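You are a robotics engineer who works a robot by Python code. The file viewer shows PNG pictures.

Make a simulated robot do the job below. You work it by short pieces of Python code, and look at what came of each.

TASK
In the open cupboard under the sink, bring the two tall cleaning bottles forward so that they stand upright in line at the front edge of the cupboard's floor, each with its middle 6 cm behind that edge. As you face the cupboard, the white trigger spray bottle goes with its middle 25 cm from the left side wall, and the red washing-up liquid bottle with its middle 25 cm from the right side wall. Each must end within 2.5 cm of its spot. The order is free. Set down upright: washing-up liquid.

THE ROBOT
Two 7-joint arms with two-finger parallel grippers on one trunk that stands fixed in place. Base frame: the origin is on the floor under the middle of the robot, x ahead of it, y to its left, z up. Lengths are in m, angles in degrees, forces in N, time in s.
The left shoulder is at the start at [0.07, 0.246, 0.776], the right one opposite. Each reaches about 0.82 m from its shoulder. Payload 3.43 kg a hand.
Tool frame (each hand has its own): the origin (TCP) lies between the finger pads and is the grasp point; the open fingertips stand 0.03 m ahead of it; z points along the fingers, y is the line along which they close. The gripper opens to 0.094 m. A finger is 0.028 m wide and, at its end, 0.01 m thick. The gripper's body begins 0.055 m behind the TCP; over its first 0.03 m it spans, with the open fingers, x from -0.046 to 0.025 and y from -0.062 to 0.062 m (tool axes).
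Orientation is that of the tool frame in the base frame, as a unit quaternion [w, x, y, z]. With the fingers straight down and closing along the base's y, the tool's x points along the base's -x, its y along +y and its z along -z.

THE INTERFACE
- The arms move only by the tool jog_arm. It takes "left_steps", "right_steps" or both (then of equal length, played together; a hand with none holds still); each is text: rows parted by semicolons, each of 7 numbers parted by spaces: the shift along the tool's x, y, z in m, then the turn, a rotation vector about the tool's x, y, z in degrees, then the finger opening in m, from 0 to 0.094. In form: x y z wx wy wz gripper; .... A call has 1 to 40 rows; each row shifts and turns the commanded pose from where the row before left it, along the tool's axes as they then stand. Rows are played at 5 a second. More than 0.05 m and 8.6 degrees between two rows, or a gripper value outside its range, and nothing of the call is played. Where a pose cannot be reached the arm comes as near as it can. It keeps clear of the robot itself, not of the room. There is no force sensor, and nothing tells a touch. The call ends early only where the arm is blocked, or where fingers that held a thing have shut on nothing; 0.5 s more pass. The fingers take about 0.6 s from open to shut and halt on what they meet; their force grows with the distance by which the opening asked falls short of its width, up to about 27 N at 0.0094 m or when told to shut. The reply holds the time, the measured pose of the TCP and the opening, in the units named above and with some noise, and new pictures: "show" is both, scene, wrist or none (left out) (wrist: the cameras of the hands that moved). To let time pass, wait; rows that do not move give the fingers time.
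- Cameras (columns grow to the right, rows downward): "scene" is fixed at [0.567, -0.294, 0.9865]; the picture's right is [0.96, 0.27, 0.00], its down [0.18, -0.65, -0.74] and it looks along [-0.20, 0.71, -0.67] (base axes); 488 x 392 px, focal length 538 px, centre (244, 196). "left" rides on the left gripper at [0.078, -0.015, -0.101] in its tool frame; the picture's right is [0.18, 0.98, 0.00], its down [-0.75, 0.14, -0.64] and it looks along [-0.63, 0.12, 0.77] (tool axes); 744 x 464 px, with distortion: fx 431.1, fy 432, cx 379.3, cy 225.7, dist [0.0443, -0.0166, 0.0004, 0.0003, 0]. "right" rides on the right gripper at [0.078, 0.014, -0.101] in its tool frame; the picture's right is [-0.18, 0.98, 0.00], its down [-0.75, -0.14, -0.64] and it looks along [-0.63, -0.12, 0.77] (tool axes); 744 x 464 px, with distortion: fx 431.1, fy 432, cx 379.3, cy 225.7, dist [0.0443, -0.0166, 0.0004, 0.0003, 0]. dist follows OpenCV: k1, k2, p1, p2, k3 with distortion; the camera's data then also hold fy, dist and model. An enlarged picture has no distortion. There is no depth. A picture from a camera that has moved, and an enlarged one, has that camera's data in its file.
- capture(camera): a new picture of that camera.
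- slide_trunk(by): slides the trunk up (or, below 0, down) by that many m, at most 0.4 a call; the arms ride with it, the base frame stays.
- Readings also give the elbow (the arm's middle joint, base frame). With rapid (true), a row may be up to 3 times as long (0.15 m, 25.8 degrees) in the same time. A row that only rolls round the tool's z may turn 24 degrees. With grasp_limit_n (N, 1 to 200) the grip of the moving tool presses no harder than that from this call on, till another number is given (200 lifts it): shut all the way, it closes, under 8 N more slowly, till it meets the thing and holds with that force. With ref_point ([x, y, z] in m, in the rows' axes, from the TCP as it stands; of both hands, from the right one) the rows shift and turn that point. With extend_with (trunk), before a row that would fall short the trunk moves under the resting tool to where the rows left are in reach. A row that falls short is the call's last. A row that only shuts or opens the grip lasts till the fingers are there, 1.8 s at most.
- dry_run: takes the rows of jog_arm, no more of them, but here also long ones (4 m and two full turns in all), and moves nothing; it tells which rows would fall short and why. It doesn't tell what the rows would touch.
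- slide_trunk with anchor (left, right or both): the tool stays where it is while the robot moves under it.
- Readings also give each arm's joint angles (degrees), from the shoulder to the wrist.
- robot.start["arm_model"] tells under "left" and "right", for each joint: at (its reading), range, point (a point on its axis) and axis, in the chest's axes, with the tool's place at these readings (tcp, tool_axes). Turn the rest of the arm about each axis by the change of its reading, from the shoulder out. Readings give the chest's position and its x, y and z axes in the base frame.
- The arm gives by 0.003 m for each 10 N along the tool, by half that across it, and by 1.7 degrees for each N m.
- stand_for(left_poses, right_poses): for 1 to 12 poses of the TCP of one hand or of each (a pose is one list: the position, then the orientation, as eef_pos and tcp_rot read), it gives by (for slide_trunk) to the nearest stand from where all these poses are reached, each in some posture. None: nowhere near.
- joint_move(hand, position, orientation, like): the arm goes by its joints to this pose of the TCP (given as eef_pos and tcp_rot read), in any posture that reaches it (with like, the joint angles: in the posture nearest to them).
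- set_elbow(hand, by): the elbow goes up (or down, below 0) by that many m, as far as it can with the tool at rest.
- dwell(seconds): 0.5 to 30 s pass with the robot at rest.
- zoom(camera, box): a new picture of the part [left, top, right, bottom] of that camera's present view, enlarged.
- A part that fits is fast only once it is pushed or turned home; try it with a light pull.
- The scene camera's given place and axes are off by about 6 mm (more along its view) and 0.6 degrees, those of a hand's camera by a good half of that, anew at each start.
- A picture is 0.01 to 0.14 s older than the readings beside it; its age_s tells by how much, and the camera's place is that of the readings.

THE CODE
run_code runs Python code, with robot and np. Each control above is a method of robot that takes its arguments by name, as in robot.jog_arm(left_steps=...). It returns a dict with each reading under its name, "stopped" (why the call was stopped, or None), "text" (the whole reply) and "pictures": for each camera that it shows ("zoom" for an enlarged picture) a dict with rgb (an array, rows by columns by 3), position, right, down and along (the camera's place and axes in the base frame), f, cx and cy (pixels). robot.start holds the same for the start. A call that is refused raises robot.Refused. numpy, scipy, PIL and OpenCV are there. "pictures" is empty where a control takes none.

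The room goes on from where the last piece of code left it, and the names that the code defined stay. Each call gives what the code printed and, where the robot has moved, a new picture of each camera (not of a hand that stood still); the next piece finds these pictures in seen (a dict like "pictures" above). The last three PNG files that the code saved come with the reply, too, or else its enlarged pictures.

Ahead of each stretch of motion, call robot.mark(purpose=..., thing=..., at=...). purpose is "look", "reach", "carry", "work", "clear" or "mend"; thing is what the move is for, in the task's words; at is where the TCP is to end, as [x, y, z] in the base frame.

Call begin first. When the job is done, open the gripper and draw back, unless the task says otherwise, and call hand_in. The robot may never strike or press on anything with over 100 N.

Request:
begin()

```text
The code runs in /workdir/runs/start0.
time: 0.0
left_eef_pos: [0.2943, 0.3051, 0.4842]
left_tcp_rot: [-0.002, 0.001, 1.0, -0.001]
left_grip_width: 0.094
left_joint angles: [149.9, 12.2, -12.1, 143.8, -43.2, -6.9, 29.9]
left_elbow: [0.2345, 0.3131, 1.006]
right_eef_pos: [0.4211, 0.0398, 0.4505]
right_tcp_rot: [0.0, 0.0, 1.0, 0.0]
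right_grip_width: 0.0939
right_joint angles: [88.7, 9.6, 69.7, 93.0, 63.8, 82.4, -119.6]
right_elbow: [0.3633, -0.2659, 0.7576]
trunk travel left (down, up): [-0.356, 0.484]
chest position: [0.0007, 0.0004, 0.7768]
chest axes: [[1.0, 0.0002, -0.0001], [-0.0002, 1.0, -0.0001], [0.0001, 0.0001, 1.0]]
at 0 s; pictures: scene, right, left
```

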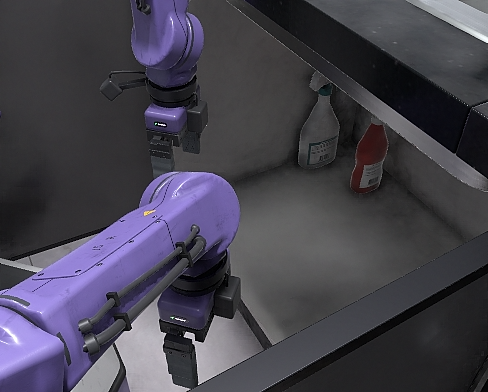

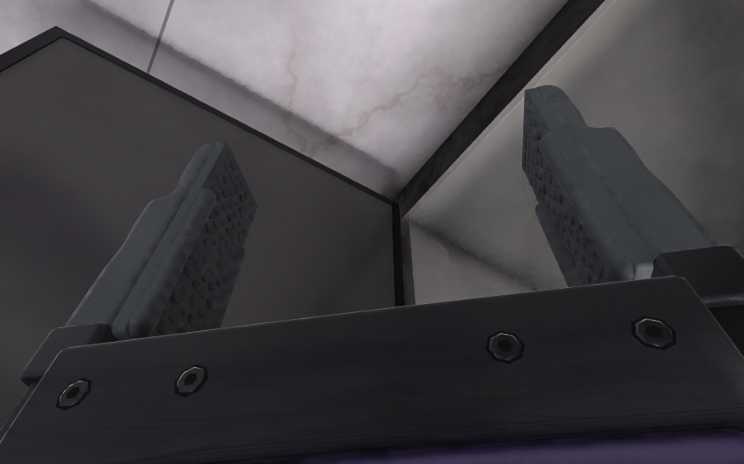

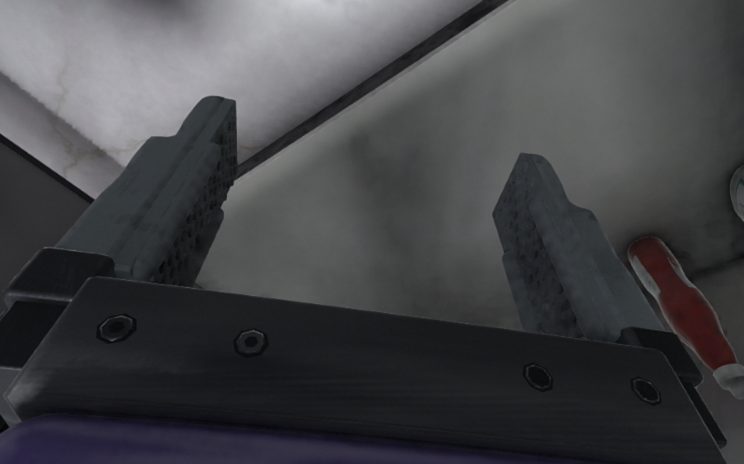

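```python
import json
from PIL import Image
s=robot.start
for k,v in s.items():
    if k not in('pictures','text'): print(k, v)
for c,p in s['pictures'].items():
    print(c,{k:v for k,v in p.items() if k!='rgb'})
    Image.fromarray(p['rgb']).save(f'start_{c}.png')
im=Image.fromarray(s['pictures']['scene']['rgb']).resize((488*3,392*3),Image.LANCZOS); im.save('scene3.png')
```

```text
stopped None
time 0.0
left_eef_pos [0.2943, 0.3051, 0.4842]
left_tcp_rot [-0.002, 0.001, 1.0, -0.001]
left_grip_width 0.094
left_joint angles [149.9, 12.2, -12.1, 143.8, -43.2, -6.9, 29.9]
left_elbow [0.2345, 0.3131, 1.006]
right_eef_pos [0.4211, 0.0398, 0.4505]
right_tcp_rot [0.0, 0.0, 1.0, 0.0]
right_grip_width 0.0939
right_joint angles [88.7, 9.6, 69.7, 93.0, 63.8, 82.4, -119.6]
right_elbow [0.3633, -0.2659, 0.7576]
trunk travel left (down, up) [-0.356, 0.484]
chest position [0.0007, 0.0004, 0.7768]
chest axes [[1.0, 0.0002, -0.0001], [-0.0002, 1.0, -0.0001], [0.0001, 0.0001, 1.0]]
arm_model {'left': {'at': [149.87, 12.16, -12.06, 143.82, -43.16, -6.88, 29.91], 'range': [[-66.0, 170.0], [-23.0, 147.0], [-147.0, 147.0], [2.0, 144.0], [-164.0, 164.0], [-164.0, 164.0], [-172.0, 172.0]], 'point': [[0.0699, 0.177, 0.0001], [0.0699, 0.2462, 0.0001], [0.1125, 0.2645, 0.0735], [0.2364, 0.3132, 0.2292], [0.2744, 0.3165, 0.1249], [0.2949, 0.3053, -0.1013], [0.2948, 0.3053, -0.1563]], 'axis': [[0.0, -1.0, -0.0001], [-0.8649, -0.0001, 0.5019], [-0.4907, -0.2105, -0.8455], [-0.2841, 0.956, -0.0731], [-0.0903, 0.0492, 0.9947], [-0.4311, -0.7505, 0.5009], [0.0012, 0.0002, 1.0]], 'slides': [False, False, False, False, False, False, False], 'tcp': [0.2947, 0.3053, -0.2913], 'tool_axes': [[-1.0, -0.0001, 0.0012], [-0.0001, 1.0, -0.0002], [-0.0012, -0.0002, -1.0]]}, 'right': {'at': [88.65, 9.63, 69.65, 92.95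, 63.82, 82.37, -119.6], 'range': [[-66.0, 170.0], [-23.0, 147.0], [-147.0, 147.0], [2.0, 144.0], [-164.0, 164.0], [-164.0, 164.0], [-172.0, 172.0]], 'point': [[0.0699, -0.1772, 0.0001], [0.0699, -0.2464, 0.0001], [0.1555, -0.2609, -0.002], [0.3597, -0.2674, -0.017], [0.3996, -0.1712, -0.0557], [0.4218, 0.0407, -0.1352], [0.4218, 0.0407, -0.1902]], 'axis': [[0.0, -1.0, -0.0001], [-0.0234, 0.0001, -0.9997], [0.9856, -0.1673, -0.0231], [0.0801, 0.3427, 0.936], [0.0977, 0.9318, -0.3495], [-0.7526, 0.428, -0.5005], [0.0005, 0.0002, -1.0]], 'slides': [False, False, False, False, False, False, False], 'tcp': [0.4219, 0.0408, -0.3252], 'tool_axes': [[-1.0, 0.0002, -0.0005], [0.0002, 1.0, 0.0002], [0.0005, 0.0002, -1.0]]}}
scene {'position': array([ 0.567 , -0.294 ,  0.9865]), 'right': array([0.9634, 0.2682, 0.    ]), 'down': array([ 0.1798, -0.6457, -0.7421]), 'along': array([-0.1991,  0.7149, -0.6703]), 'f': 538.5, 'cx': 244.0, 'cy': 196.0, 'age_s': 0.075}
right {'position': array([0.3451, 0.055 , 0.5508]), 'right': array([0.1835, 0.983 , 0.001 ]), 'down': array([ 0.7539, -0.1413,  0.6415]), 'along': array([ 0.6307, -0.117 , -0.7671]), 'f': 431.1, 'cx': 379.3, 'cy': 225.7, 'fy': 432.0, 'dist': array([ 0.0443, -0.0166,  0.0004,  0.0003,  0.    ]), 'model': 'radial', 'age_s': 0.027}
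left {'position': array([0.2171, 0.2908, 0.5865]), 'right': array([-1.850e-01,  9.828e-01,  9.000e-04]), 'down': array([0.7547, 0.1415, 0.6406]), 'along': array([ 0.6294,  0.1192, -0.7679]), 'f': 431.1, 'cx': 379.3, 'cy': 225.7, 'fy': 432.0, 'dist': array([ 0.0443, -0.0166,  0.0004,  0.0003,  0.    ]), 'model': 'radial', 'age_s': 0.024}
at 0 s; pictures: start_right.png, start_left.png, scene3.png
```

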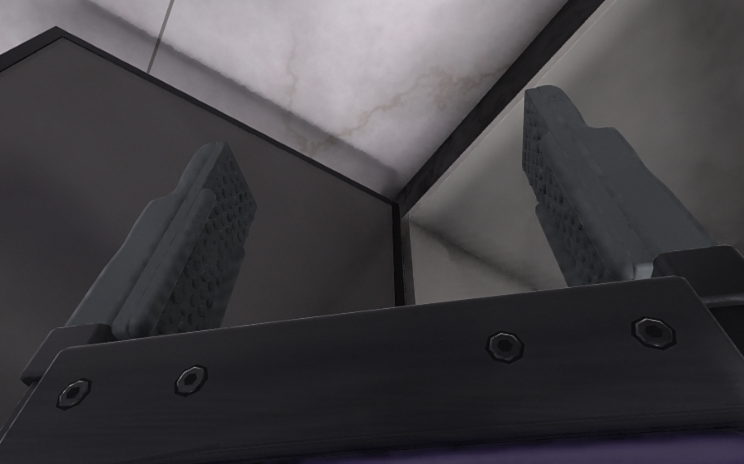

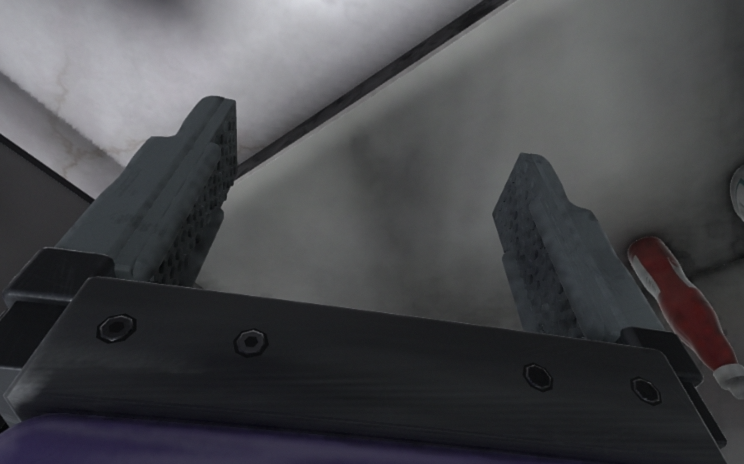

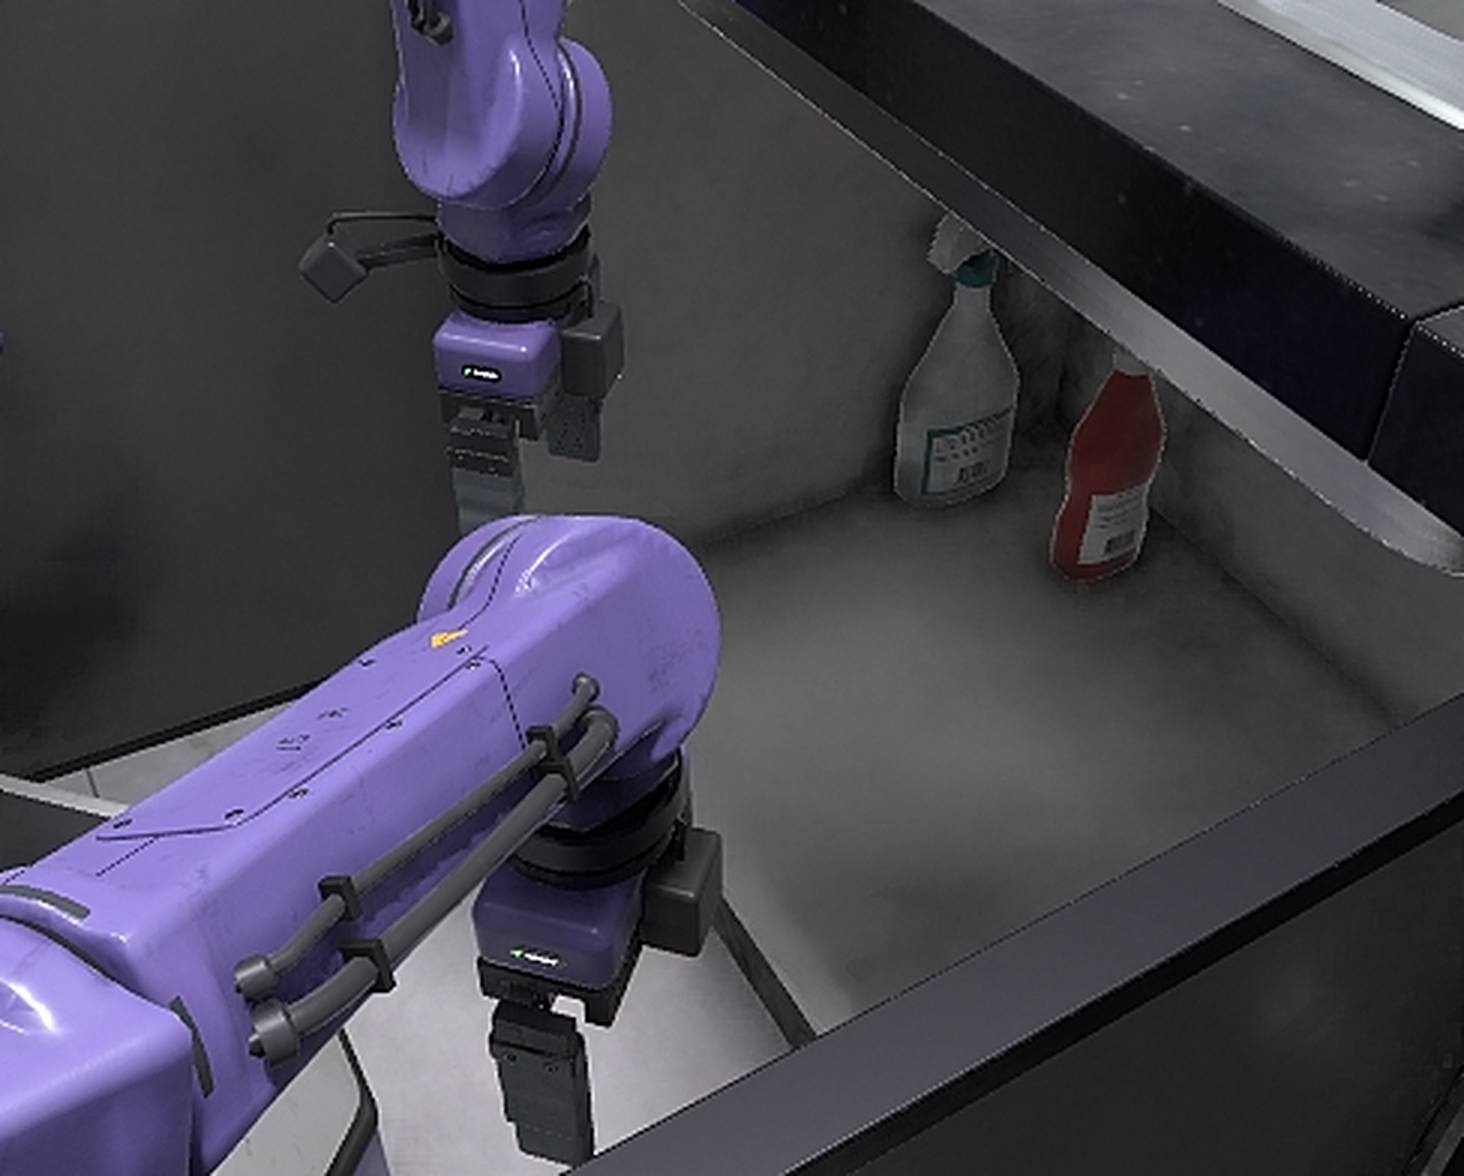

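```python
import cv2
Z={}
def zoom(cam,box,name,gamma=0.6):
    r=robot.zoom(camera=cam,box=box)
    p=r['pictures']['zoom']; Z[name]=p
    im=(255*(p['rgb']/255.)**gamma).astype(np.uint8)
    Image.fromarray(im).save(name+'.png')
    print(name,p['rgb'].shape,{k:v for k,v in p.items() if k!='rgb'})
    return p
zoom('scene',[270,55,430,205],'s_bot')
zoom('left',[580,130,744,430],'l_bot')
zoom('right',[330,120,530,320],'r_corner')
```

```text
s_bot (392, 488, 3) {'position': array([ 0.567 , -0.294 ,  0.9865]), 'right': array([0.9634, 0.2682, 0.    ]), 'down': array([ 0.1798, -0.6457, -0.7421]), 'along': array([-0.1991,  0.7149, -0.6703]), 'f': 1407.3, 'cx': -33.0, 'cy': 368.5, 'age_s': 0.075}
l_bot (462, 744, 3) {'position': array([0.2171, 0.2908, 0.5865]), 'right': array([-1.850e-01,  9.828e-01,  9.000e-04]), 'down': array([0.7547, 0.1415, 0.6406]), 'along': array([ 0.6294,  0.1192, -0.7679]), 'f': 674.8, 'cx': 149.0, 'cy': 147.8, 'age_s': 0.024}
r_corner (462, 744, 3) {'position': array([0.3451, 0.055 , 0.5508]), 'right': array([0.1835, 0.983 , 0.001 ]), 'down': array([ 0.7539, -0.1413,  0.6415]), 'along': array([ 0.6307, -0.117 , -0.7671]), 'f': 1000.2, 'cx': 255.2, 'cy': 243.9, 'age_s': 0.027}
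at 0 s; pictures: s_bot.png, l_bot.png, r_corner.png
```

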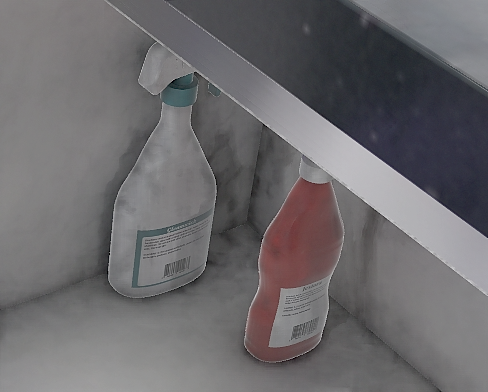

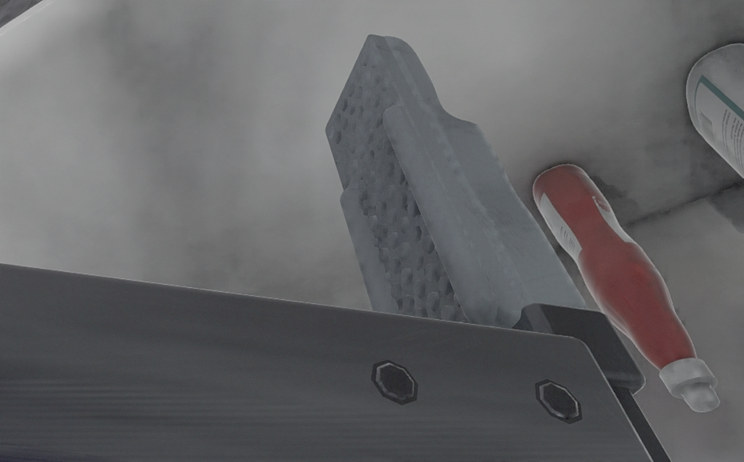

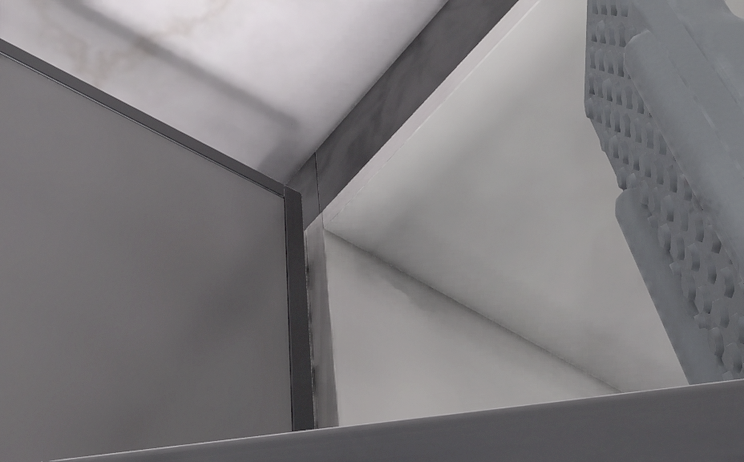

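```python
def ray(p,u,v):
    f=p['f']; fy=p.get('fy',f)
    if 'dist' in p and p['dist'] is not None:
        K=np.array([[f,0,p['cx']],[0,fy,p['cy']],[0,0,1]])
        x,y=cv2.undistortPoints(np.array([[[u,v]]],float),K,np.array(p['dist'],float))[0,0]
    else: x,y=(u-p['cx'])/f,(v-p['cy'])/fy
    d=np.array(p['along'])+x*np.array(p['right'])+y*np.array(p['down'])
    return np.array(p['position']),d/np.linalg.norm(d)
def proj(p,X):
    d=np.array(X,float)-p['position']; z=d@p['along']; x=d@p['right']/z; y=d@p['down']/z
    if 'dist' in p and p['dist'] is not None:
        k1,k2,p1,p2,k3=p['dist']; r2=x*x+y*y; k=1+k1*r2+k2*r2*r2
        x,y=x*k+2*p1*x*y+p2*(r2+2*x*x), y*k+p1*(r2+2*y*y)+2*p2*x*y
    return np.array([p['cx']+p['f']*x,p['cy']+p.get('fy',p['f'])*y]).T
def hitz(p,u,v,z):
    o,d=ray(p,u,v); return o+d*(z-o[2])/d[2]
def tri(*obs):
    A=np.zeros((3,3));b=np.zeros(3)
    rs=[ray(*o) for o in obs]
    for o,d in rs:
        M=np.eye(3)-np.outer(d,d);A+=M;b+=M@o
    X=np.linalg.solve(A,b)
    return X,[float(np.linalg.norm(np.cross(X-o,d))) for o,d in rs]
np.set_printoptions(precision=4,suppress=True)
zoom('scene',[200,260,320,380],'s_edge')
zoom('left',[200,0,540,210],'l_edge')
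zoom('right',[380,0,680,230],'r_edge')
```

```text
s_edge (392, 488, 3) {'position': array([ 0.567 , -0.294 ,  0.9865]), 'right': array([0.9634, 0.2682, 0.    ]), 'down': array([ 0.1798, -0.6457, -0.7421]), 'along': array([-0.1991,  0.7149, -0.6703]), 'f': 1759.1, 'cx': 191.7, 'cy': -209.1, 'age_s': 0.075}
l_edge (462, 744, 3) {'position': array([0.2171, 0.2908, 0.5865]), 'right': array([-0.185 ,  0.9828,  0.0009]), 'down': array([0.7547, 0.1415, 0.6406]), 'along': array([ 0.6294,  0.1192, -0.7679]), 'f': 949.6, 'cx': 392.1, 'cy': 493.4, 'age_s': 0.024}
r_edge (462, 744, 3) {'position': array([0.3451, 0.055 , 0.5508]), 'right': array([0.1835, 0.983 , 0.001 ]), 'down': array([ 0.7539, -0.1413,  0.6415]), 'along': array([ 0.6307, -0.117 , -0.7671]), 'f': 876.2, 'cx': 71.0, 'cy': 453.0, 'age_s': 0.027}
at 0 s; pictures: s_edge.png, l_edge.png, r_edge.png
```

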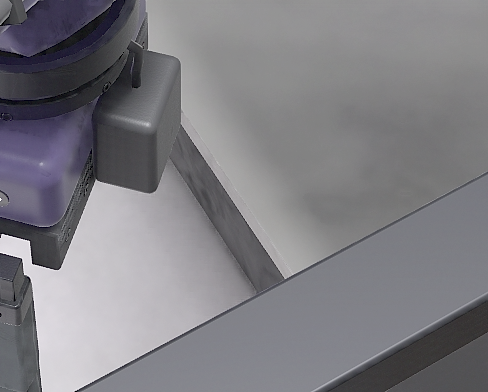

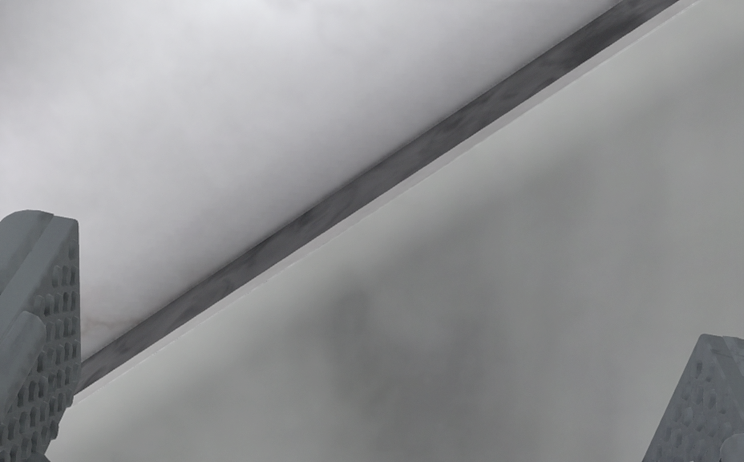

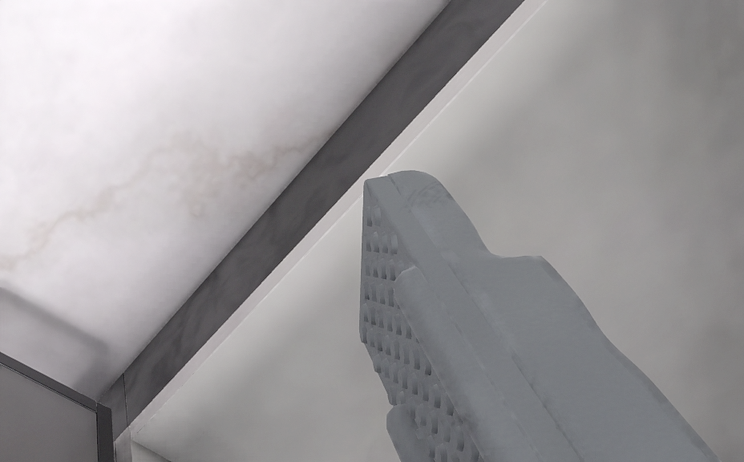

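```python
for z in [0.08,0.1,0.12,0.14,0.16,0.18]:
    print('z',z)
    for nm,pts in [('l_edge',[(700,0),(75,405)]),('r_edge',[(548,0),(135,440)]),('s_edge',[(184,111),(292,274)])]:
        a,b=[hitz(Z[nm],*q,z) for q in pts]
        d=(a-b)/np.linalg.norm(a-b); n=np.array([d[1],-d[0],0])
        n0=np.array([np.cos(np.radians(40)),np.sin(np.radians(40)),0])
        print('  ',nm,a,b,'ang',np.degrees(np.arctan2(n[1],n[0])).round(1),'off',(a@n0).round(4),(b@n0).round(4))
print('red cap base',tri((Z['s_bot'],316,176),(Z['l_bot'],684,370)))
print('red bottom',tri((Z['s_bot'],256,357),(Z['l_bot'],555,167)))
print('white bottom',tri((Z['s_bot'],132,288),(Z['l_bot'],702,77)))
```

```text
z 0.08
   l_edge [0.2987 0.4585 0.08  ] [0.597  0.1549 0.08  ] ang 44.5 off 0.5235 0.5569
   r_edge [0.4912 0.2656 0.08  ] [0.7288 0.0289 0.08  ] ang 45.1 off 0.547 0.5769
   s_edge [0.375  0.3771 0.08  ] [0.4687 0.2794 0.08  ] ang 43.8 off 0.5297 0.5386
z 0.1
   l_edge [0.2955 0.4519 0.1   ] [0.582  0.1602 0.1   ] ang 44.5 off 0.5168 0.5488
   r_edge [0.485  0.2566 0.1   ] [0.7125 0.03   0.1   ] ang 45.1 off 0.5365 0.5651
   s_edge [0.3792 0.3623 0.1   ] [0.4709 0.2667 0.1   ] ang 43.8 off 0.5234 0.5321
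z 0.12
   l_edge [0.2923 0.4453 0.12  ] [0.567  0.1656 0.12  ] ang 44.5 off 0.5101 0.5408
   r_edge [0.4788 0.2477 0.12  ] [0.6962 0.0311 0.12  ] ang 45.1 off 0.526 0.5533
   s_edge [0.3834 0.3475 0.12  ] [0.473  0.2541 0.12  ] ang 43.8 off 0.5171 0.5257
z 0.14
   l_edge [0.289  0.4386 0.14  ] [0.552 0.171 0.14 ] ang 44.5 off 0.5034 0.5328
   r_edge [0.4726 0.2387 0.14  ] [0.6799 0.0322 0.14  ] ang 45.1 off 0.5155 0.5415
   s_edge [0.3877 0.3327 0.14  ] [0.4752 0.2414 0.14  ] ang 43.8 off 0.5108 0.5192
z 0.16
   l_edge [0.2858 0.432  0.16  ] [0.537  0.1763 0.16  ] ang 44.5 off 0.4966 0.5247
   r_edge [0.4664 0.2298 0.16  ] [0.6636 0.0333 0.16  ] ang 45.1 off 0.505 0.5298
   s_edge [0.3919 0.3179 0.16  ] [0.4774 0.2288 0.16  ] ang 43.8 off 0.5046 0.5127
z 0.18
   l_edge [0.2826 0.4254 0.18  ] [0.522  0.1817 0.18  ] ang 44.5 off 0.4899 0.5167
   r_edge [0.4602 0.2208 0.18  ] [0.6473 0.0344 0.18  ] ang 45.1 off 0.4945 0.518
   s_edge [0.3962 0.3031 0.18  ] [0.4795 0.2161 0.18  ] ang 43.8 off 0.4983 0.5063
red cap base (array([0.585 , 0.7627, 0.3022]), [0.005658284830925761, 0.005658284830925822])
red bottom (array([0.5643, 0.7486, 0.0995]), [0.004919569223930714, 0.00491956922393082])
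white bottom (array([0.435 , 0.7868, 0.1257]), [0.004388307844912191, 0.004388307844912293])
at 0 s; pictures: none, as the robot has not moved
```

```python
A0=np.radians(45)
U=np.array([np.cos(A0),np.sin(A0),0]); W=np.array([-np.sin(A0),np.cos(A0),0]); ZZ=np.array([0,0,1.])
C=np.array([U,W,ZZ])
toC=lambda X: C@np.array(X,float)
toB=lambda X: C.T@np.array(X,float)
S=s['pictures']['scene'];L=s['pictures']['left'];Rr=s['pictures']['right']
for z in (0.09,0.10,0.11,0.12):
    print('z',z)
    print(' right corner',toC(hitz(Z['r_corner'],325,230,z)),toC(hitz(Z['r_corner'],620,391,z)))
    print(' left wall',toC(hitz(S,700/3,551/3,z)),toC(hitz(Z['s_bot'],0,309,z)),toC(hitz(Z['s_bot'],105,273,z)),toC(hitz(Z['s_bot'],247,223,z)))
    print(' back wall',toC(hitz(Z['s_bot'],335,303,z)),toC(hitz(Z['s_bot'],440,392,z)),toC(hitz(S,1400/3,722/3,z)))
print('plinth')
for nm,pts in [('l_edge',[(622,0),(82,360)]),('r_edge',[(450,0),(100,400)]),('s_edge',[(170,158),(257,291)])]:
    print(nm,[toC(hitz(Z[nm],*q,0)) for q in pts])
print('shoulders',toC([0.07,0.246,0.776]),toC([0.07,-0.246,0.776]))
print('tcps',toC(s['left_eef_pos']),toC(s['right_eef_pos']), 'elbows',toC(s['left_elbow']),toC(s['right_elbow']))
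print('scene',toC(S['position']))
print('red',toC([0.585,0.7627,0.3022]),'white',toC([0.435,0.7868,0.1257]))
zoom('scene',[0,0,244,280],'s_left',0.5)
zoom('scene',[200,0,488,230],'s_top',0.5)
zoom('scene',[244,170,488,392],'s_right',0.5)
```

```text
z 0.09
 right corner [ 0.5292 -0.4905  0.09  ] [ 0.7817 -0.49    0.09  ]
 left wall [0.6802 0.3098 0.09  ] [0.753  0.3165 0.09  ] [0.8763 0.3134 0.09  ] [1.057  0.3107 0.09  ]
 back wall [1.0501 0.1596 0.09  ] [1.0491 0.0101 0.09  ] [ 1.0475 -0.1254  0.09  ]
z 0.1
 right corner [ 0.5239 -0.4843  0.1   ] [ 0.7709 -0.4838  0.1   ]
 left wall [0.6748 0.2995 0.1   ] [0.7468 0.3062 0.1   ] [0.8687 0.3031 0.1   ] [1.0474 0.3005 0.1   ]
 back wall [1.0405 0.151  0.1   ] [1.0396 0.0032 0.1   ] [ 1.0379 -0.1308  0.1   ]
z 0.11
 right corner [ 0.5185 -0.4781  0.11  ] [ 0.76   -0.4776  0.11  ]
 left wall [0.6694 0.2893 0.11  ] [0.7405 0.2958 0.11  ] [0.8611 0.2928 0.11  ] [1.0378 0.2902 0.11  ]
 back wall [1.031  0.1424 0.11  ] [ 1.03   -0.0037  0.11  ] [ 1.0284 -0.1362  0.11  ]
z 0.12
 right corner [ 0.5132 -0.4719  0.12  ] [ 0.7492 -0.4714  0.12  ]
 left wall [0.6639 0.279  0.12  ] [0.7343 0.2855 0.12  ] [0.8534 0.2825 0.12  ] [1.0281 0.28   0.12  ]
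 back wall [1.0214 0.1339 0.12  ] [ 1.0205 -0.0106  0.12  ] [ 1.0189 -0.1416  0.12  ]
plinth
l_edge [array([0.5385, 0.0865, 0.    ]), array([ 0.5342, -0.3371,  0.    ])]
r_edge [array([ 0.5317, -0.1835,  0.    ]), array([ 0.5319, -0.5275,  0.    ])]
s_edge [array([0.534 , 0.0255, 0.    ]), array([ 0.5327, -0.0915, -0.    ])]
shoulders [0.2234 0.1245 0.776 ] [-0.1245 -0.2234  0.776 ]
tcps [0.4238 0.0076 0.4842] [ 0.3259 -0.2696  0.4505] elbows [0.3872 0.0556 1.006 ] [ 0.0689 -0.4449  0.7576]
scene [ 0.193  -0.6088  0.9865]
red [0.953  0.1257 0.3022] white [0.8639 0.2488 0.1257]
s_left (392, 488, 3) {'position': array([ 0.567 , -0.294 ,  0.9865]), 'right': array([0.9634, 0.2682, 0.    ]), 'down': array([ 0.1798, -0.6457, -0.7421]), 'along': array([-0.1991,  0.7149, -0.6703]), 'f': 753.9, 'cx': 341.6, 'cy': 274.4, 'age_s': 0.075}
s_top (392, 488, 3) {'position': array([ 0.567 , -0.294 ,  0.9865]), 'right': array([0.9634, 0.2682, 0.    ]), 'down': array([ 0.1798, -0.6457, -0.7421]), 'along': array([-0.1991,  0.7149, -0.6703]), 'f': 912.5, 'cx': 74.6, 'cy': 332.1, 'age_s': 0.075}
s_right (392, 488, 3) {'position': array([ 0.567 , -0.294 ,  0.9865]), 'right': array([0.9634, 0.2682, 0.    ]), 'down': array([ 0.1798, -0.6457, -0.7421]), 'along': array([-0.1991,  0.7149, -0.6703]), 'f': 950.9, 'cx': 57.2, 'cy': 45.9, 'age_s': 0.075}
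at 0 s; pictures: s_left.png, s_top.png, s_right.png
```

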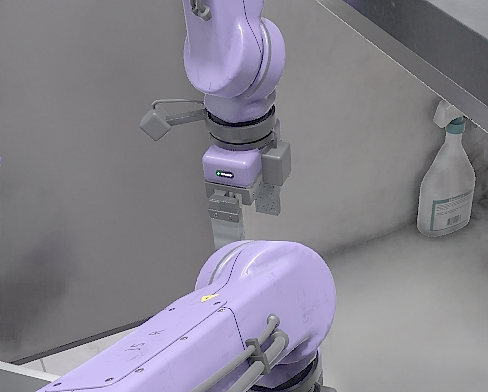

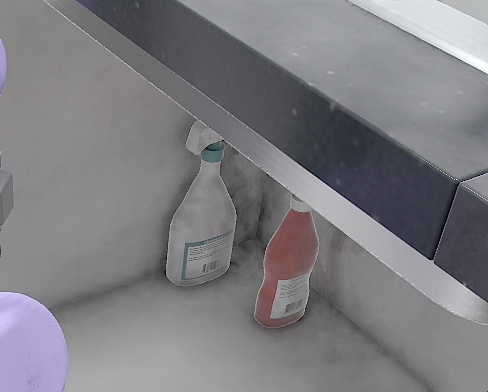

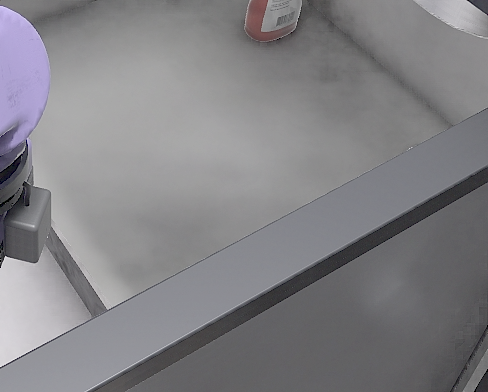

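```python
def hitC(p,u,v,ax,val):
    o,d=ray(p,u,v); o=toC(o); d=toC(d); return o+d*(val-o[ax])/d[ax]
P=Z['s_top']
for D in (0.48,0.50,0.524,0.56,0.6,0.64):
    print(D,'top',hitC(P,458,183,0,D),hitC(P,180,0,0,D),'bot',hitC(P,433,260,0,D),hitC(P,75,0,0,D),'\n     sink',hitC(P,45,0,0,D),hitC(P,430,298,0,D),hitC(P,485,324,0,D))
P=Z['s_right']
for z in (0.6,0.7,0.75,0.8):
    print('door top',z,hitC(P,0,370,2,z),hitC(P,488,108,2,z),hitC(P,88,392,2,z),hitC(P,488,165,2,z))
for z in (0.08,0.1):
    print('r door bottom',hitC(Rr,57,27,2,z),hitC(Rr,398,204,2,z))
    print('l door bottom',hitC(S,45/3,781/3,2,z),hitC(S,280/3,707/3,2,z))
print('red top',tri((Z['s_bot'],316,176),(Z['l_bot'],684,370)), hitC(Z['l_bot'],705,408,0,0.953))
zoom('scene',[290,60,350,175],'s_white',0.6)
zoom('scene',[340,105,400,200],'s_red',0.6)
zoom('left',[610,225,744,410],'l_red',0.6)
```

```text
0.48 top [ 0.48   -0.4131  0.7857] [ 0.48   -0.2156  0.7903] bot [ 0.48   -0.4133  0.747 ] [ 0.48   -0.1009  0.7497] 
     sink [ 0.48   -0.0588  0.7349] [ 0.48   -0.4178  0.7291] [ 0.48   -0.4462  0.7357]
0.5 top [ 0.5    -0.3994  0.7717] [ 0.5    -0.1882  0.7766] bot [ 0.5    -0.3997  0.7303] [ 0.5    -0.0655  0.7332] 
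     sink [ 0.5    -0.0205  0.7173] [ 0.5    -0.4045  0.7111] [ 0.5    -0.4348  0.7182]
0.524 top [ 0.524  -0.3831  0.7549] [ 0.524  -0.1553  0.7602] bot [ 0.524  -0.3833  0.7103] [ 0.524  -0.023   0.7134] 
     sink [0.524  0.0255 0.6963] [ 0.524  -0.3886  0.6896] [ 0.524  -0.4212  0.6972]
0.56 top [ 0.56   -0.3585  0.7297] [ 0.56   -0.106   0.7355] bot [ 0.56   -0.3588  0.6802] [0.56   0.0407 0.6837] 
     sink [0.56   0.0945 0.6647] [ 0.56   -0.3646  0.6573] [ 0.56   -0.4008  0.6657]
0.6 top [ 0.6    -0.3312  0.7017] [ 0.6    -0.0511  0.7082] bot [ 0.6    -0.3315  0.6468] [0.6    0.1116 0.6507] 
     sink [0.6    0.1712 0.6296] [ 0.6    -0.338   0.6214] [ 0.6    -0.3782  0.6308]
0.64 top [ 0.64   -0.3039  0.6737] [0.64   0.0037 0.6808] bot [ 0.64   -0.3043  0.6134] [0.64   0.1824 0.6177] 
     sink [0.64   0.2478 0.5945] [ 0.64   -0.3114  0.5855] [ 0.64   -0.3555  0.5958]
door top 0.6 [ 0.2768 -0.4092  0.6   ] [ 0.5898 -0.4015  0.6   ] [ 0.3053 -0.4371  0.6   ] [ 0.5566 -0.4313  0.6   ]
door top 0.7 [ 0.2551 -0.4608  0.7   ] [ 0.4871 -0.4552  0.7   ] [ 0.2762 -0.4815  0.7   ] [ 0.4626 -0.4773  0.7   ]
door top 0.75 [ 0.2443 -0.4867  0.75  ] [ 0.4358 -0.482   0.75  ] [ 0.2617 -0.5037  0.75  ] [ 0.4155 -0.5002  0.75  ]
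door top 0.8 [ 0.2335 -0.5125  0.8   ] [ 0.3845 -0.5088  0.8   ] [ 0.2472 -0.5259  0.8   ] [ 0.3685 -0.5232  0.8   ]
r door bottom [ 0.0892 -0.498   0.08  ] [ 0.5051 -0.4834  0.08  ]
l door bottom [0.1393 0.3295 0.08  ] [0.3141 0.3175 0.08  ]
r door bottom [ 0.0974 -0.4856  0.1   ] [ 0.4957 -0.4716  0.1   ]
l door bottom [0.1405 0.3088 0.1   ] [0.3114 0.2971 0.1   ]
red top (array([0.585 , 0.7627, 0.3022]), [0.005658284830925761, 0.005658284830925822]) [0.953  0.1252 0.3371]
s_white (392, 488, 3) {'position': array([ 0.567 , -0.294 ,  0.9865]), 'right': array([0.9634, 0.2682, 0.    ]), 'down': array([ 0.1798, -0.6457, -0.7421]), 'along': array([-0.1991,  0.7149, -0.6703]), 'f': 1835.6, 'cx': -15.1, 'cy': 463.6, 'age_s': 0.075}
s_red (392, 488, 3) {'position': array([ 0.567 , -0.294 ,  0.9865]), 'right': array([0.9634, 0.2682, 0.    ]), 'down': array([ 0.1798, -0.6457, -0.7421]), 'along': array([-0.1991,  0.7149, -0.6703]), 'f': 2222.0, 'cx': -275.9, 'cy': 375.5, 'age_s': 0.075}
l_red (462, 744, 3) {'position': array([0.2171, 0.2908, 0.5865]), 'right': array([-0.185 ,  0.9828,  0.0009]), 'down': array([0.7547, 0.1415, 0.6406]), 'along': array([ 0.6294,  0.1192, -0.7679]), 'f': 1096.8, 'cx': -223.1, 'cy': 2.0, 'age_s': 0.024}
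at 0 s; pictures: s_white.png, s_red.png, l_red.png
```

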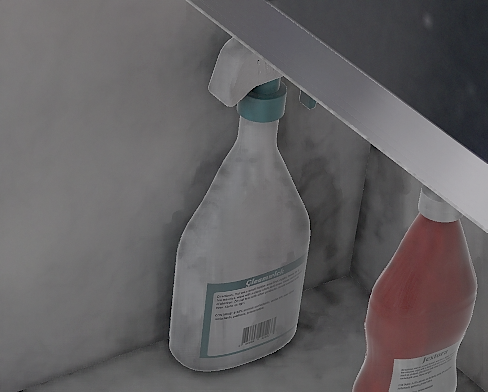

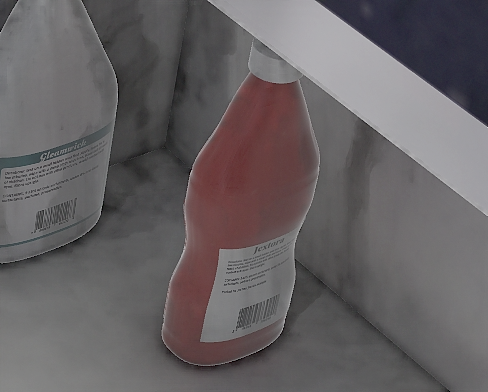

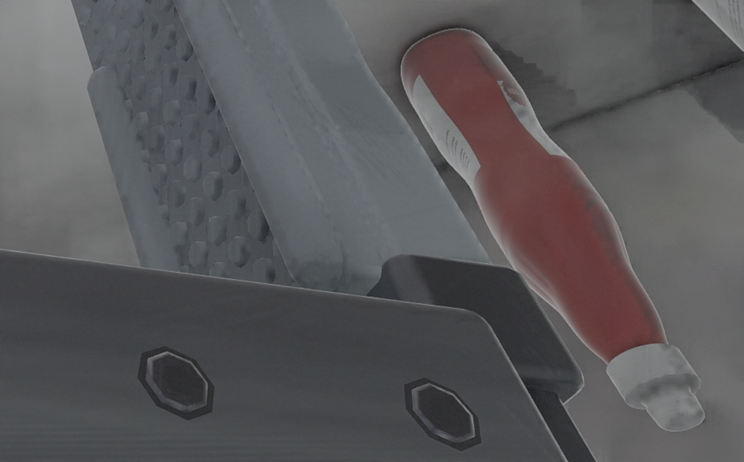

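```python
for z in (0.15,0.2,0.25,0.3,0.35):
    print(z,hitz(S,372/3,1105/3,z),hitz(S,345/3,1035/3,z),hitz(S,0,775/3,z),hitz(S,130/3,808/3,z))
from scipy.spatial.transform import Rotation as Rot, Slerp
AM=s['arm_model']
def fk(hand,q,cz):
    m=AM[hand]; R=np.eye(3); t=np.zeros(3); pts=[];axs=[]
    for i in range(7):
        p=np.array(m['point'][i]);a=np.array(m['axis'][i]);a=a/np.linalg.norm(a)
        pts.append(R@p+t);axs.append(R@a)
        Ri=Rot.from_rotvec(a*np.radians(q[i]-m['at'][i])).as_matrix()
        t=t+R@(p-Ri@p);R=R@Ri
    off=np.array([0,0,cz])
    return R@np.array(m['tcp'])+t+off, R@np.array(m['tool_axes']).T, np.array(pts)+off, np.array(axs)
def q2R(q): return Rot.from_quat([q[1],q[2],q[3],q[0]]).as_matrix()
def R2q(R):
    x,y,z,w=Rot.from_matrix(R).as_quat(); return [float(w),float(x),float(y),float(z)]
def ori(yaw,pitch):
    # yaw in cupboard frame (left +), pitch down; camera beneath
    a=A0+np.radians(yaw);p=np.radians(pitch)
    z=np.array([np.cos(a)*np.cos(p),np.sin(a)*np.cos(p),-np.sin(p)]); y=np.array([-np.sin(a),np.cos(a),0])
    return np.array([np.cross(y,z),y,z]).T
print(fk('left',s['left_joint angles'],0.776)[:2]); print(ori(-45,90))
poses=[list(toB(p))+R2q(ori(y,pt)) for p,y,pt in [((0.95,0.125,0.23),5,20),((0.584,-0.234,0.23),-35,20),((0.9,0.25,0.3),20,15),((0.584,0.05,0.3),-10,15)]]
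for ps in poses:
    print(robot.stand_for(left_poses=[[float(x) for x in ps]])['text'])
print(robot.stand_for(left_poses=[[float(x) for x in ps] for ps in poses])['text'])
zoom('scene',[0,230,200,392],'s_base',0.6)
zoom('left',[660,130,744,260],'l_white',0.6)
zoom('scene',[420,225,480,275],'s_thing',0.6)
```

```text
0.15 [0.2387 0.1193 0.15  ] [0.2039 0.1569 0.15  ] [-0.1131  0.2797  0.15  ] [-0.0117  0.2775  0.15  ]
0.2 [0.2584 0.0946 0.2   ] [0.2256 0.1299 0.2   ] [-0.0724  0.2454  0.2   ] [0.0229 0.2434 0.2   ]
0.25 [0.278  0.0699 0.25  ] [0.2473 0.103  0.25  ] [-0.0318  0.2111  0.25  ] [0.0575 0.2092 0.25  ]
0.3 [0.2976 0.0452 0.3   ] [0.269 0.076 0.3  ] [0.0089 0.1768 0.3   ] [0.0921 0.175  0.3   ]
0.35 [0.3172 0.0205 0.35  ] [0.2907 0.0491 0.35  ] [0.0495 0.1425 0.35  ] [0.1267 0.1409 0.35  ]
(array([0.2949, 0.3055, 0.4848]), array([[-1.    , -0.    , -0.0007],
       [-0.    ,  1.    , -0.0001],
       [ 0.0007, -0.0001, -1.    ]]))
[[-1. -0.  0.]
 [ 0.  1.  0.]
 [-0.  0. -1.]]
by: -0.3
by: -0.1
by: -0.3
by: 0.0
by: None
s_base (392, 488, 3) {'position': array([ 0.567 , -0.294 ,  0.9865]), 'right': array([0.9634, 0.2682, 0.    ]), 'down': array([ 0.1798, -0.6457, -0.7421]), 'along': array([-0.1991,  0.7149, -0.6703]), 'f': 1303.1, 'cx': 590.4, 'cy': -82.3, 'age_s': 0.075}
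l_white (462, 744, 3) {'position': array([0.2171, 0.2908, 0.5865]), 'right': array([-0.185 ,  0.9828,  0.0009]), 'down': array([0.7547, 0.1415, 0.6406]), 'along': array([ 0.6294,  0.1192, -0.7679]), 'f': 1561.1, 'cx': -632.3, 'cy': 340.1, 'age_s': 0.024}
s_thing (392, 488, 3) {'position': array([ 0.567 , -0.294 ,  0.9865]), 'right': array([0.9634, 0.2682, 0.    ]), 'down': array([ 0.1798, -0.6457, -0.7421]), 'along': array([-0.1991,  0.7149, -0.6703]), 'f': 4221.9, 'cx': -1371.0, 'cy': -227.4, 'age_s': 0.075}
at 0 s; pictures: scene, s_base.png, l_white.png, s_thing.png
```

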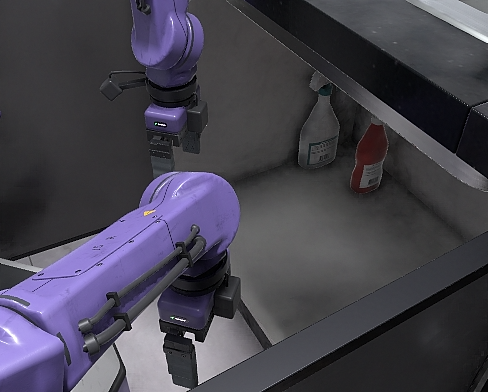

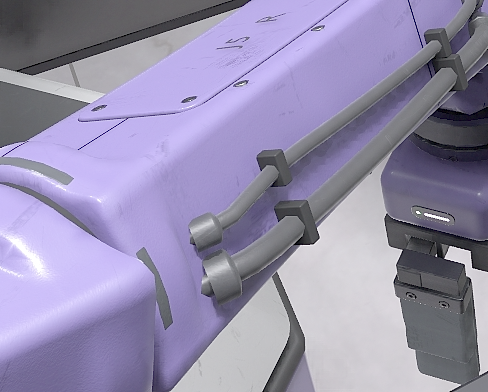

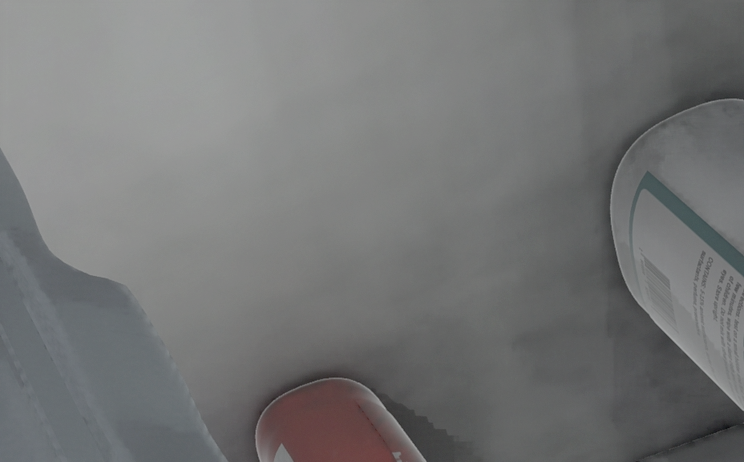

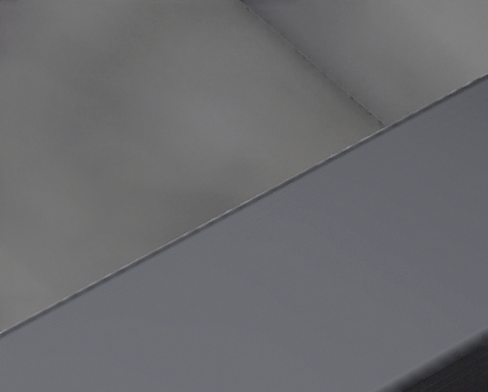

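```python
def jac(hand,q,cz):
    p,R,pts,axs=fk(hand,q,cz)
    return p,R,pts,np.vstack([np.cross(axs,p-pts).T,axs.T])
def ik(hand,q,cz,pt,Rt,it=200):
    q=np.array(q,float); rg=np.array(AM[hand]['range'])
    for i in range(it):
        p,R,pts,J=jac(hand,q,cz)
        e=np.r_[pt-p,0.3*Rot.from_matrix(Rt@R.T).as_rotvec()]; J[3:]*=0.3
        if np.linalg.norm(e)<1e-4: break
        for k in range(3):
            dq=np.degrees(J.T@np.linalg.solve(J@J.T+1e-4*np.eye(6),e))
            bad=((q<=rg[:,0])&(dq<0))|((q>=rg[:,1])&(dq>0))
            if not bad.any(): break
            J[:,bad]=0
        dq*=min(1,5/np.abs(dq).max()); q=np.clip(q+dq,rg[:,0],rg[:,1])
    return q,np.linalg.norm(e),pts
def simpath(q,cz,wps,n=12,hand='left',pr=True):
    for a,b in zip(wps[:-1],wps[1:]):
        me=0
        for t in np.linspace(0,1,n+1)[1:]:
            w=np.array(a)*(1-t)+np.array(b)*t
            q,e,pts=ik(hand,q,cz,toB(w[:3]),ori(w[3],w[4])); me=max(me,e)
        if pr: print(np.round(b,3),'q',q.round(0),'err',round(me,4),'elb',toC(pts[3]).round(3),'wr',toC(pts[5]).round(3))
    return q
for by in (-0.26,-0.29):
    cz=0.776+by; print(by)
    wps=[(0.4238,0.0076,0.4842+by,-45,90),(0.62,0.06,0.25,-5,40),(0.80,0.11,0.24,6,20),(0.95,0.125,0.23,6,20),(0.9,0.1,0.25,0,20),(0.584,-0.234,0.23,-35,20),(0.51,-0.18,0.26,-35,20),(0.6,0.0,0.3,0,15),(0.78,0.2,0.3,22,12),(0.9,0.25,0.3,22,12),(0.584,0.05,0.3,22,12),(0.52,0.025,0.32,22,12)]
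    simpath(s['left_joint angles'],cz,wps)
r=robot.dry_run(left_steps='-0.05 0 0 0 -10 0 0.094'); print(r['text'])
```

```text
-0.26
[ 0.62  0.06  0.25 -5.   40.  ] q [130.  -0. -30. 135. -15.  56.  16.] err 0.0018 elb [ 0.401 -0.036  0.681] wr [0.475 0.073 0.372]
[ 0.8   0.11  0.24  6.   20.  ] q [108.  11. -35.  99.   3.  55.  12.] err 0.0 elb [ 0.468 -0.019  0.582] wr [0.622 0.091 0.305]
[ 0.95   0.125  0.23   6.    20.   ] q [ 91.  29. -31.  49.  14.  25.  12.] err 0.0001 elb [0.506 0.058 0.494] wr [0.772 0.106 0.295]
[ 0.9   0.1   0.25  0.   20.  ] q [104.  23. -33.  73.  -4.  40.  15.] err 0.0001 elb [0.497 0.034 0.556] wr [0.721 0.1   0.315]
[  0.584  -0.234   0.23  -35.     20.   ] q [117. -23.  -8. 112.   2.  69.  -3.] err 0.0001 elb [ 0.325 -0.131  0.611] wr [ 0.438 -0.132  0.295]
[  0.51  -0.18   0.26 -35.    20.  ] q [127. -23.   2. 132.  -0.  84.  -9.] err 0.0001 elb [ 0.306 -0.119  0.653] wr [ 0.364 -0.078  0.325]
[ 0.6  0.   0.3  0.  15. ] q [129.  -9. -12. 138.  14.  84.  -7.] err 0.0 elb [ 0.366 -0.075  0.673] wr [ 0.416 -0.     0.349]
[ 0.78  0.2   0.3  22.   12.  ] q [120.  19. -37. 106.  13.  63.  -4.] err 0.0 elb [0.474 0.03  0.631] wr [0.608 0.13  0.339]
[ 0.9   0.25  0.3  22.   12.  ] q [111.  34. -35.  73.  17.  43.  -7.] err 0.0 elb [0.506 0.093 0.576] wr [0.728 0.18  0.339]
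[ 0.584  0.05   0.3   22.    12.   ] q [128.  -8.  -8. 135.  40.  84. -13.] err 0.0001 elb [ 0.372 -0.074  0.668] wr [ 0.412 -0.02   0.339]
[ 0.52   0.025  0.32  22.    12.   ] q [135. -12.   5. 142.  50.  90. -17.] err 0.0 elb [ 0.336 -0.077  0.693] wr [ 0.348 -0.045  0.359]
-0.29
[ 0.62  0.06  0.25 -5.   40.  ] q [138.   0. -31. 138. -15.  51.  13.] err 0.0045 elb [ 0.386 -0.014  0.684] wr [0.475 0.073 0.372]
[ 0.8   0.11  0.24  6.   20.  ] q [115.  11. -36. 102.   1.  53.  10.] err 0.0 elb [ 0.463 -0.01   0.583] wr [0.622 0.091 0.305]
[ 0.95   0.125  0.23   6.    20.   ] q [ 98.  29. -32.  55.  10.  25.  11.] err 0.0 elb [0.507 0.057 0.494] wr [0.772 0.106 0.295]
[ 0.9   0.1   0.25  0.   20.  ] q [111.  24. -33.  77.  -6.  39.  12.] err 0.0001 elb [0.494 0.042 0.555] wr [0.721 0.1   0.315]
[  0.584  -0.234   0.23  -35.     20.   ] q [123. -22.  -6. 116.   1.  67.  -4.] err 0.0 elb [ 0.32  -0.121  0.609] wr [ 0.438 -0.132  0.295]
[  0.51  -0.18   0.26 -35.    20.  ] q [135. -23.   3. 135.   1.  80.  -8.] err 0.0001 elb [ 0.291 -0.105  0.652] wr [ 0.364 -0.078  0.325]
[ 0.6  0.   0.3  0.  15. ] q [136. -11. -13. 141.  15.  79.  -6.] err 0.0 elb [ 0.344 -0.066  0.67 ] wr [ 0.416 -0.     0.349]
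[ 0.78  0.2   0.3  22.   12.  ] q [125.  16. -40. 109.  13.  60.  -4.] err 0.0 elb [0.461 0.029 0.624] wr [0.608 0.13  0.339]
[ 0.9   0.25  0.3  22.   12.  ] q [116.  32. -39.  76.  17.  41.  -6.] err 0.0 elb [0.5   0.089 0.569] wr [0.728 0.18  0.339]
[ 0.584  0.05   0.3   22.    12.   ] q [134. -11.  -9. 139.  43.  78. -13.] err 0.0001 elb [ 0.345 -0.071  0.665] wr [ 0.412 -0.02   0.339]
[ 0.52   0.025  0.32  22.    12.   ] q [141.  -6.   7. 144.  48.  94. -25.] err 0.0066 elb [ 0.342 -0.045  0.691] wr [ 0.351 -0.05   0.356]
every row is in reach
at 0 s; pictures: scene
```

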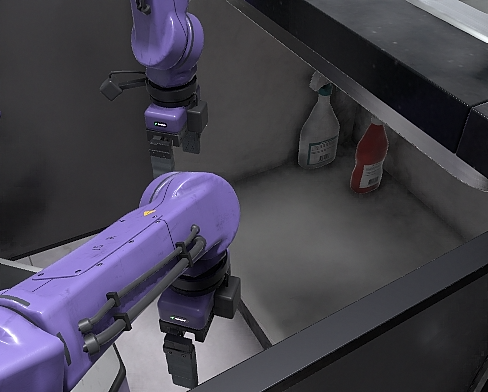

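```python
last=None
def rep(r):
    global last; last=r
    print('t',r['time'],'stopped',r['stopped'],'chest',r['chest position'])
    for h in('left','right'):
        R=C@q2R(r[h+'_tcp_rot']); z=R[:,2]
        print(h,'tcpC',toC(r[h+'_eef_pos']),'yaw',np.degrees(np.arctan2(-R[0,1],R[1,1])).round(1),'pitch',np.degrees(np.arcsin(-z[2])).round(1),'roll',np.degrees(np.arcsin(R[2,1])).round(1),'grip',r[h+'_grip_width'],'elbC',toC(r[h+'_elbow']),r[h+'_joint angles'])
robot.mark(purpose='reach',thing='red washing-up liquid bottle',at=[0.585,0.763,0.23])
r=robot.set_elbow(hand='right',by=0.12); rep(r)
if toC(r['right_elbow'])[1]>-0.39:
    r=robot.slide_trunk(by=-0.27); rep(r)
```

```text
t 1.5 stopped None chest [0.0008, 0.0003, 0.7768]
left tcpC [0.424  0.0075 0.484 ] yaw -45.1 pitch 89.7 roll -0.1 grip 0.094 elbC [0.3918 0.0538 1.0058] [149.8, 12.1, -12.1, 143.8, -43.1, -6.9, 29.8]
right tcpC [ 0.326  -0.2698  0.4503] yaw -45.0 pitch 89.9 roll 0.1 grip 0.0939 elbC [ 0.1083 -0.3701  0.8756] [114.5, -8.1, 42.6, 93.0, 109.8, 50.1, -117.7]
t 5.3 stopped None chest [-0.0, 0.0005, 0.5055]
left tcpC [0.424  0.0072 0.2137] yaw -45.1 pitch 89.7 roll -0.1 grip 0.094 elbC [0.3893 0.0524 0.7356] [150.1, 12.2, -12.0, 143.9, -42.5, -7.1, 29.5]
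right tcpC [ 0.3273 -0.2692  0.1809] yaw -45.0 pitch 90.0 roll 0.0 grip 0.0939 elbC [ 0.1093 -0.3667  0.6044] [115.0, -8.5, 42.2, 93.0, 111.0, 49.7, -118.1]
at 5 s; pictures: scene, right, left
```

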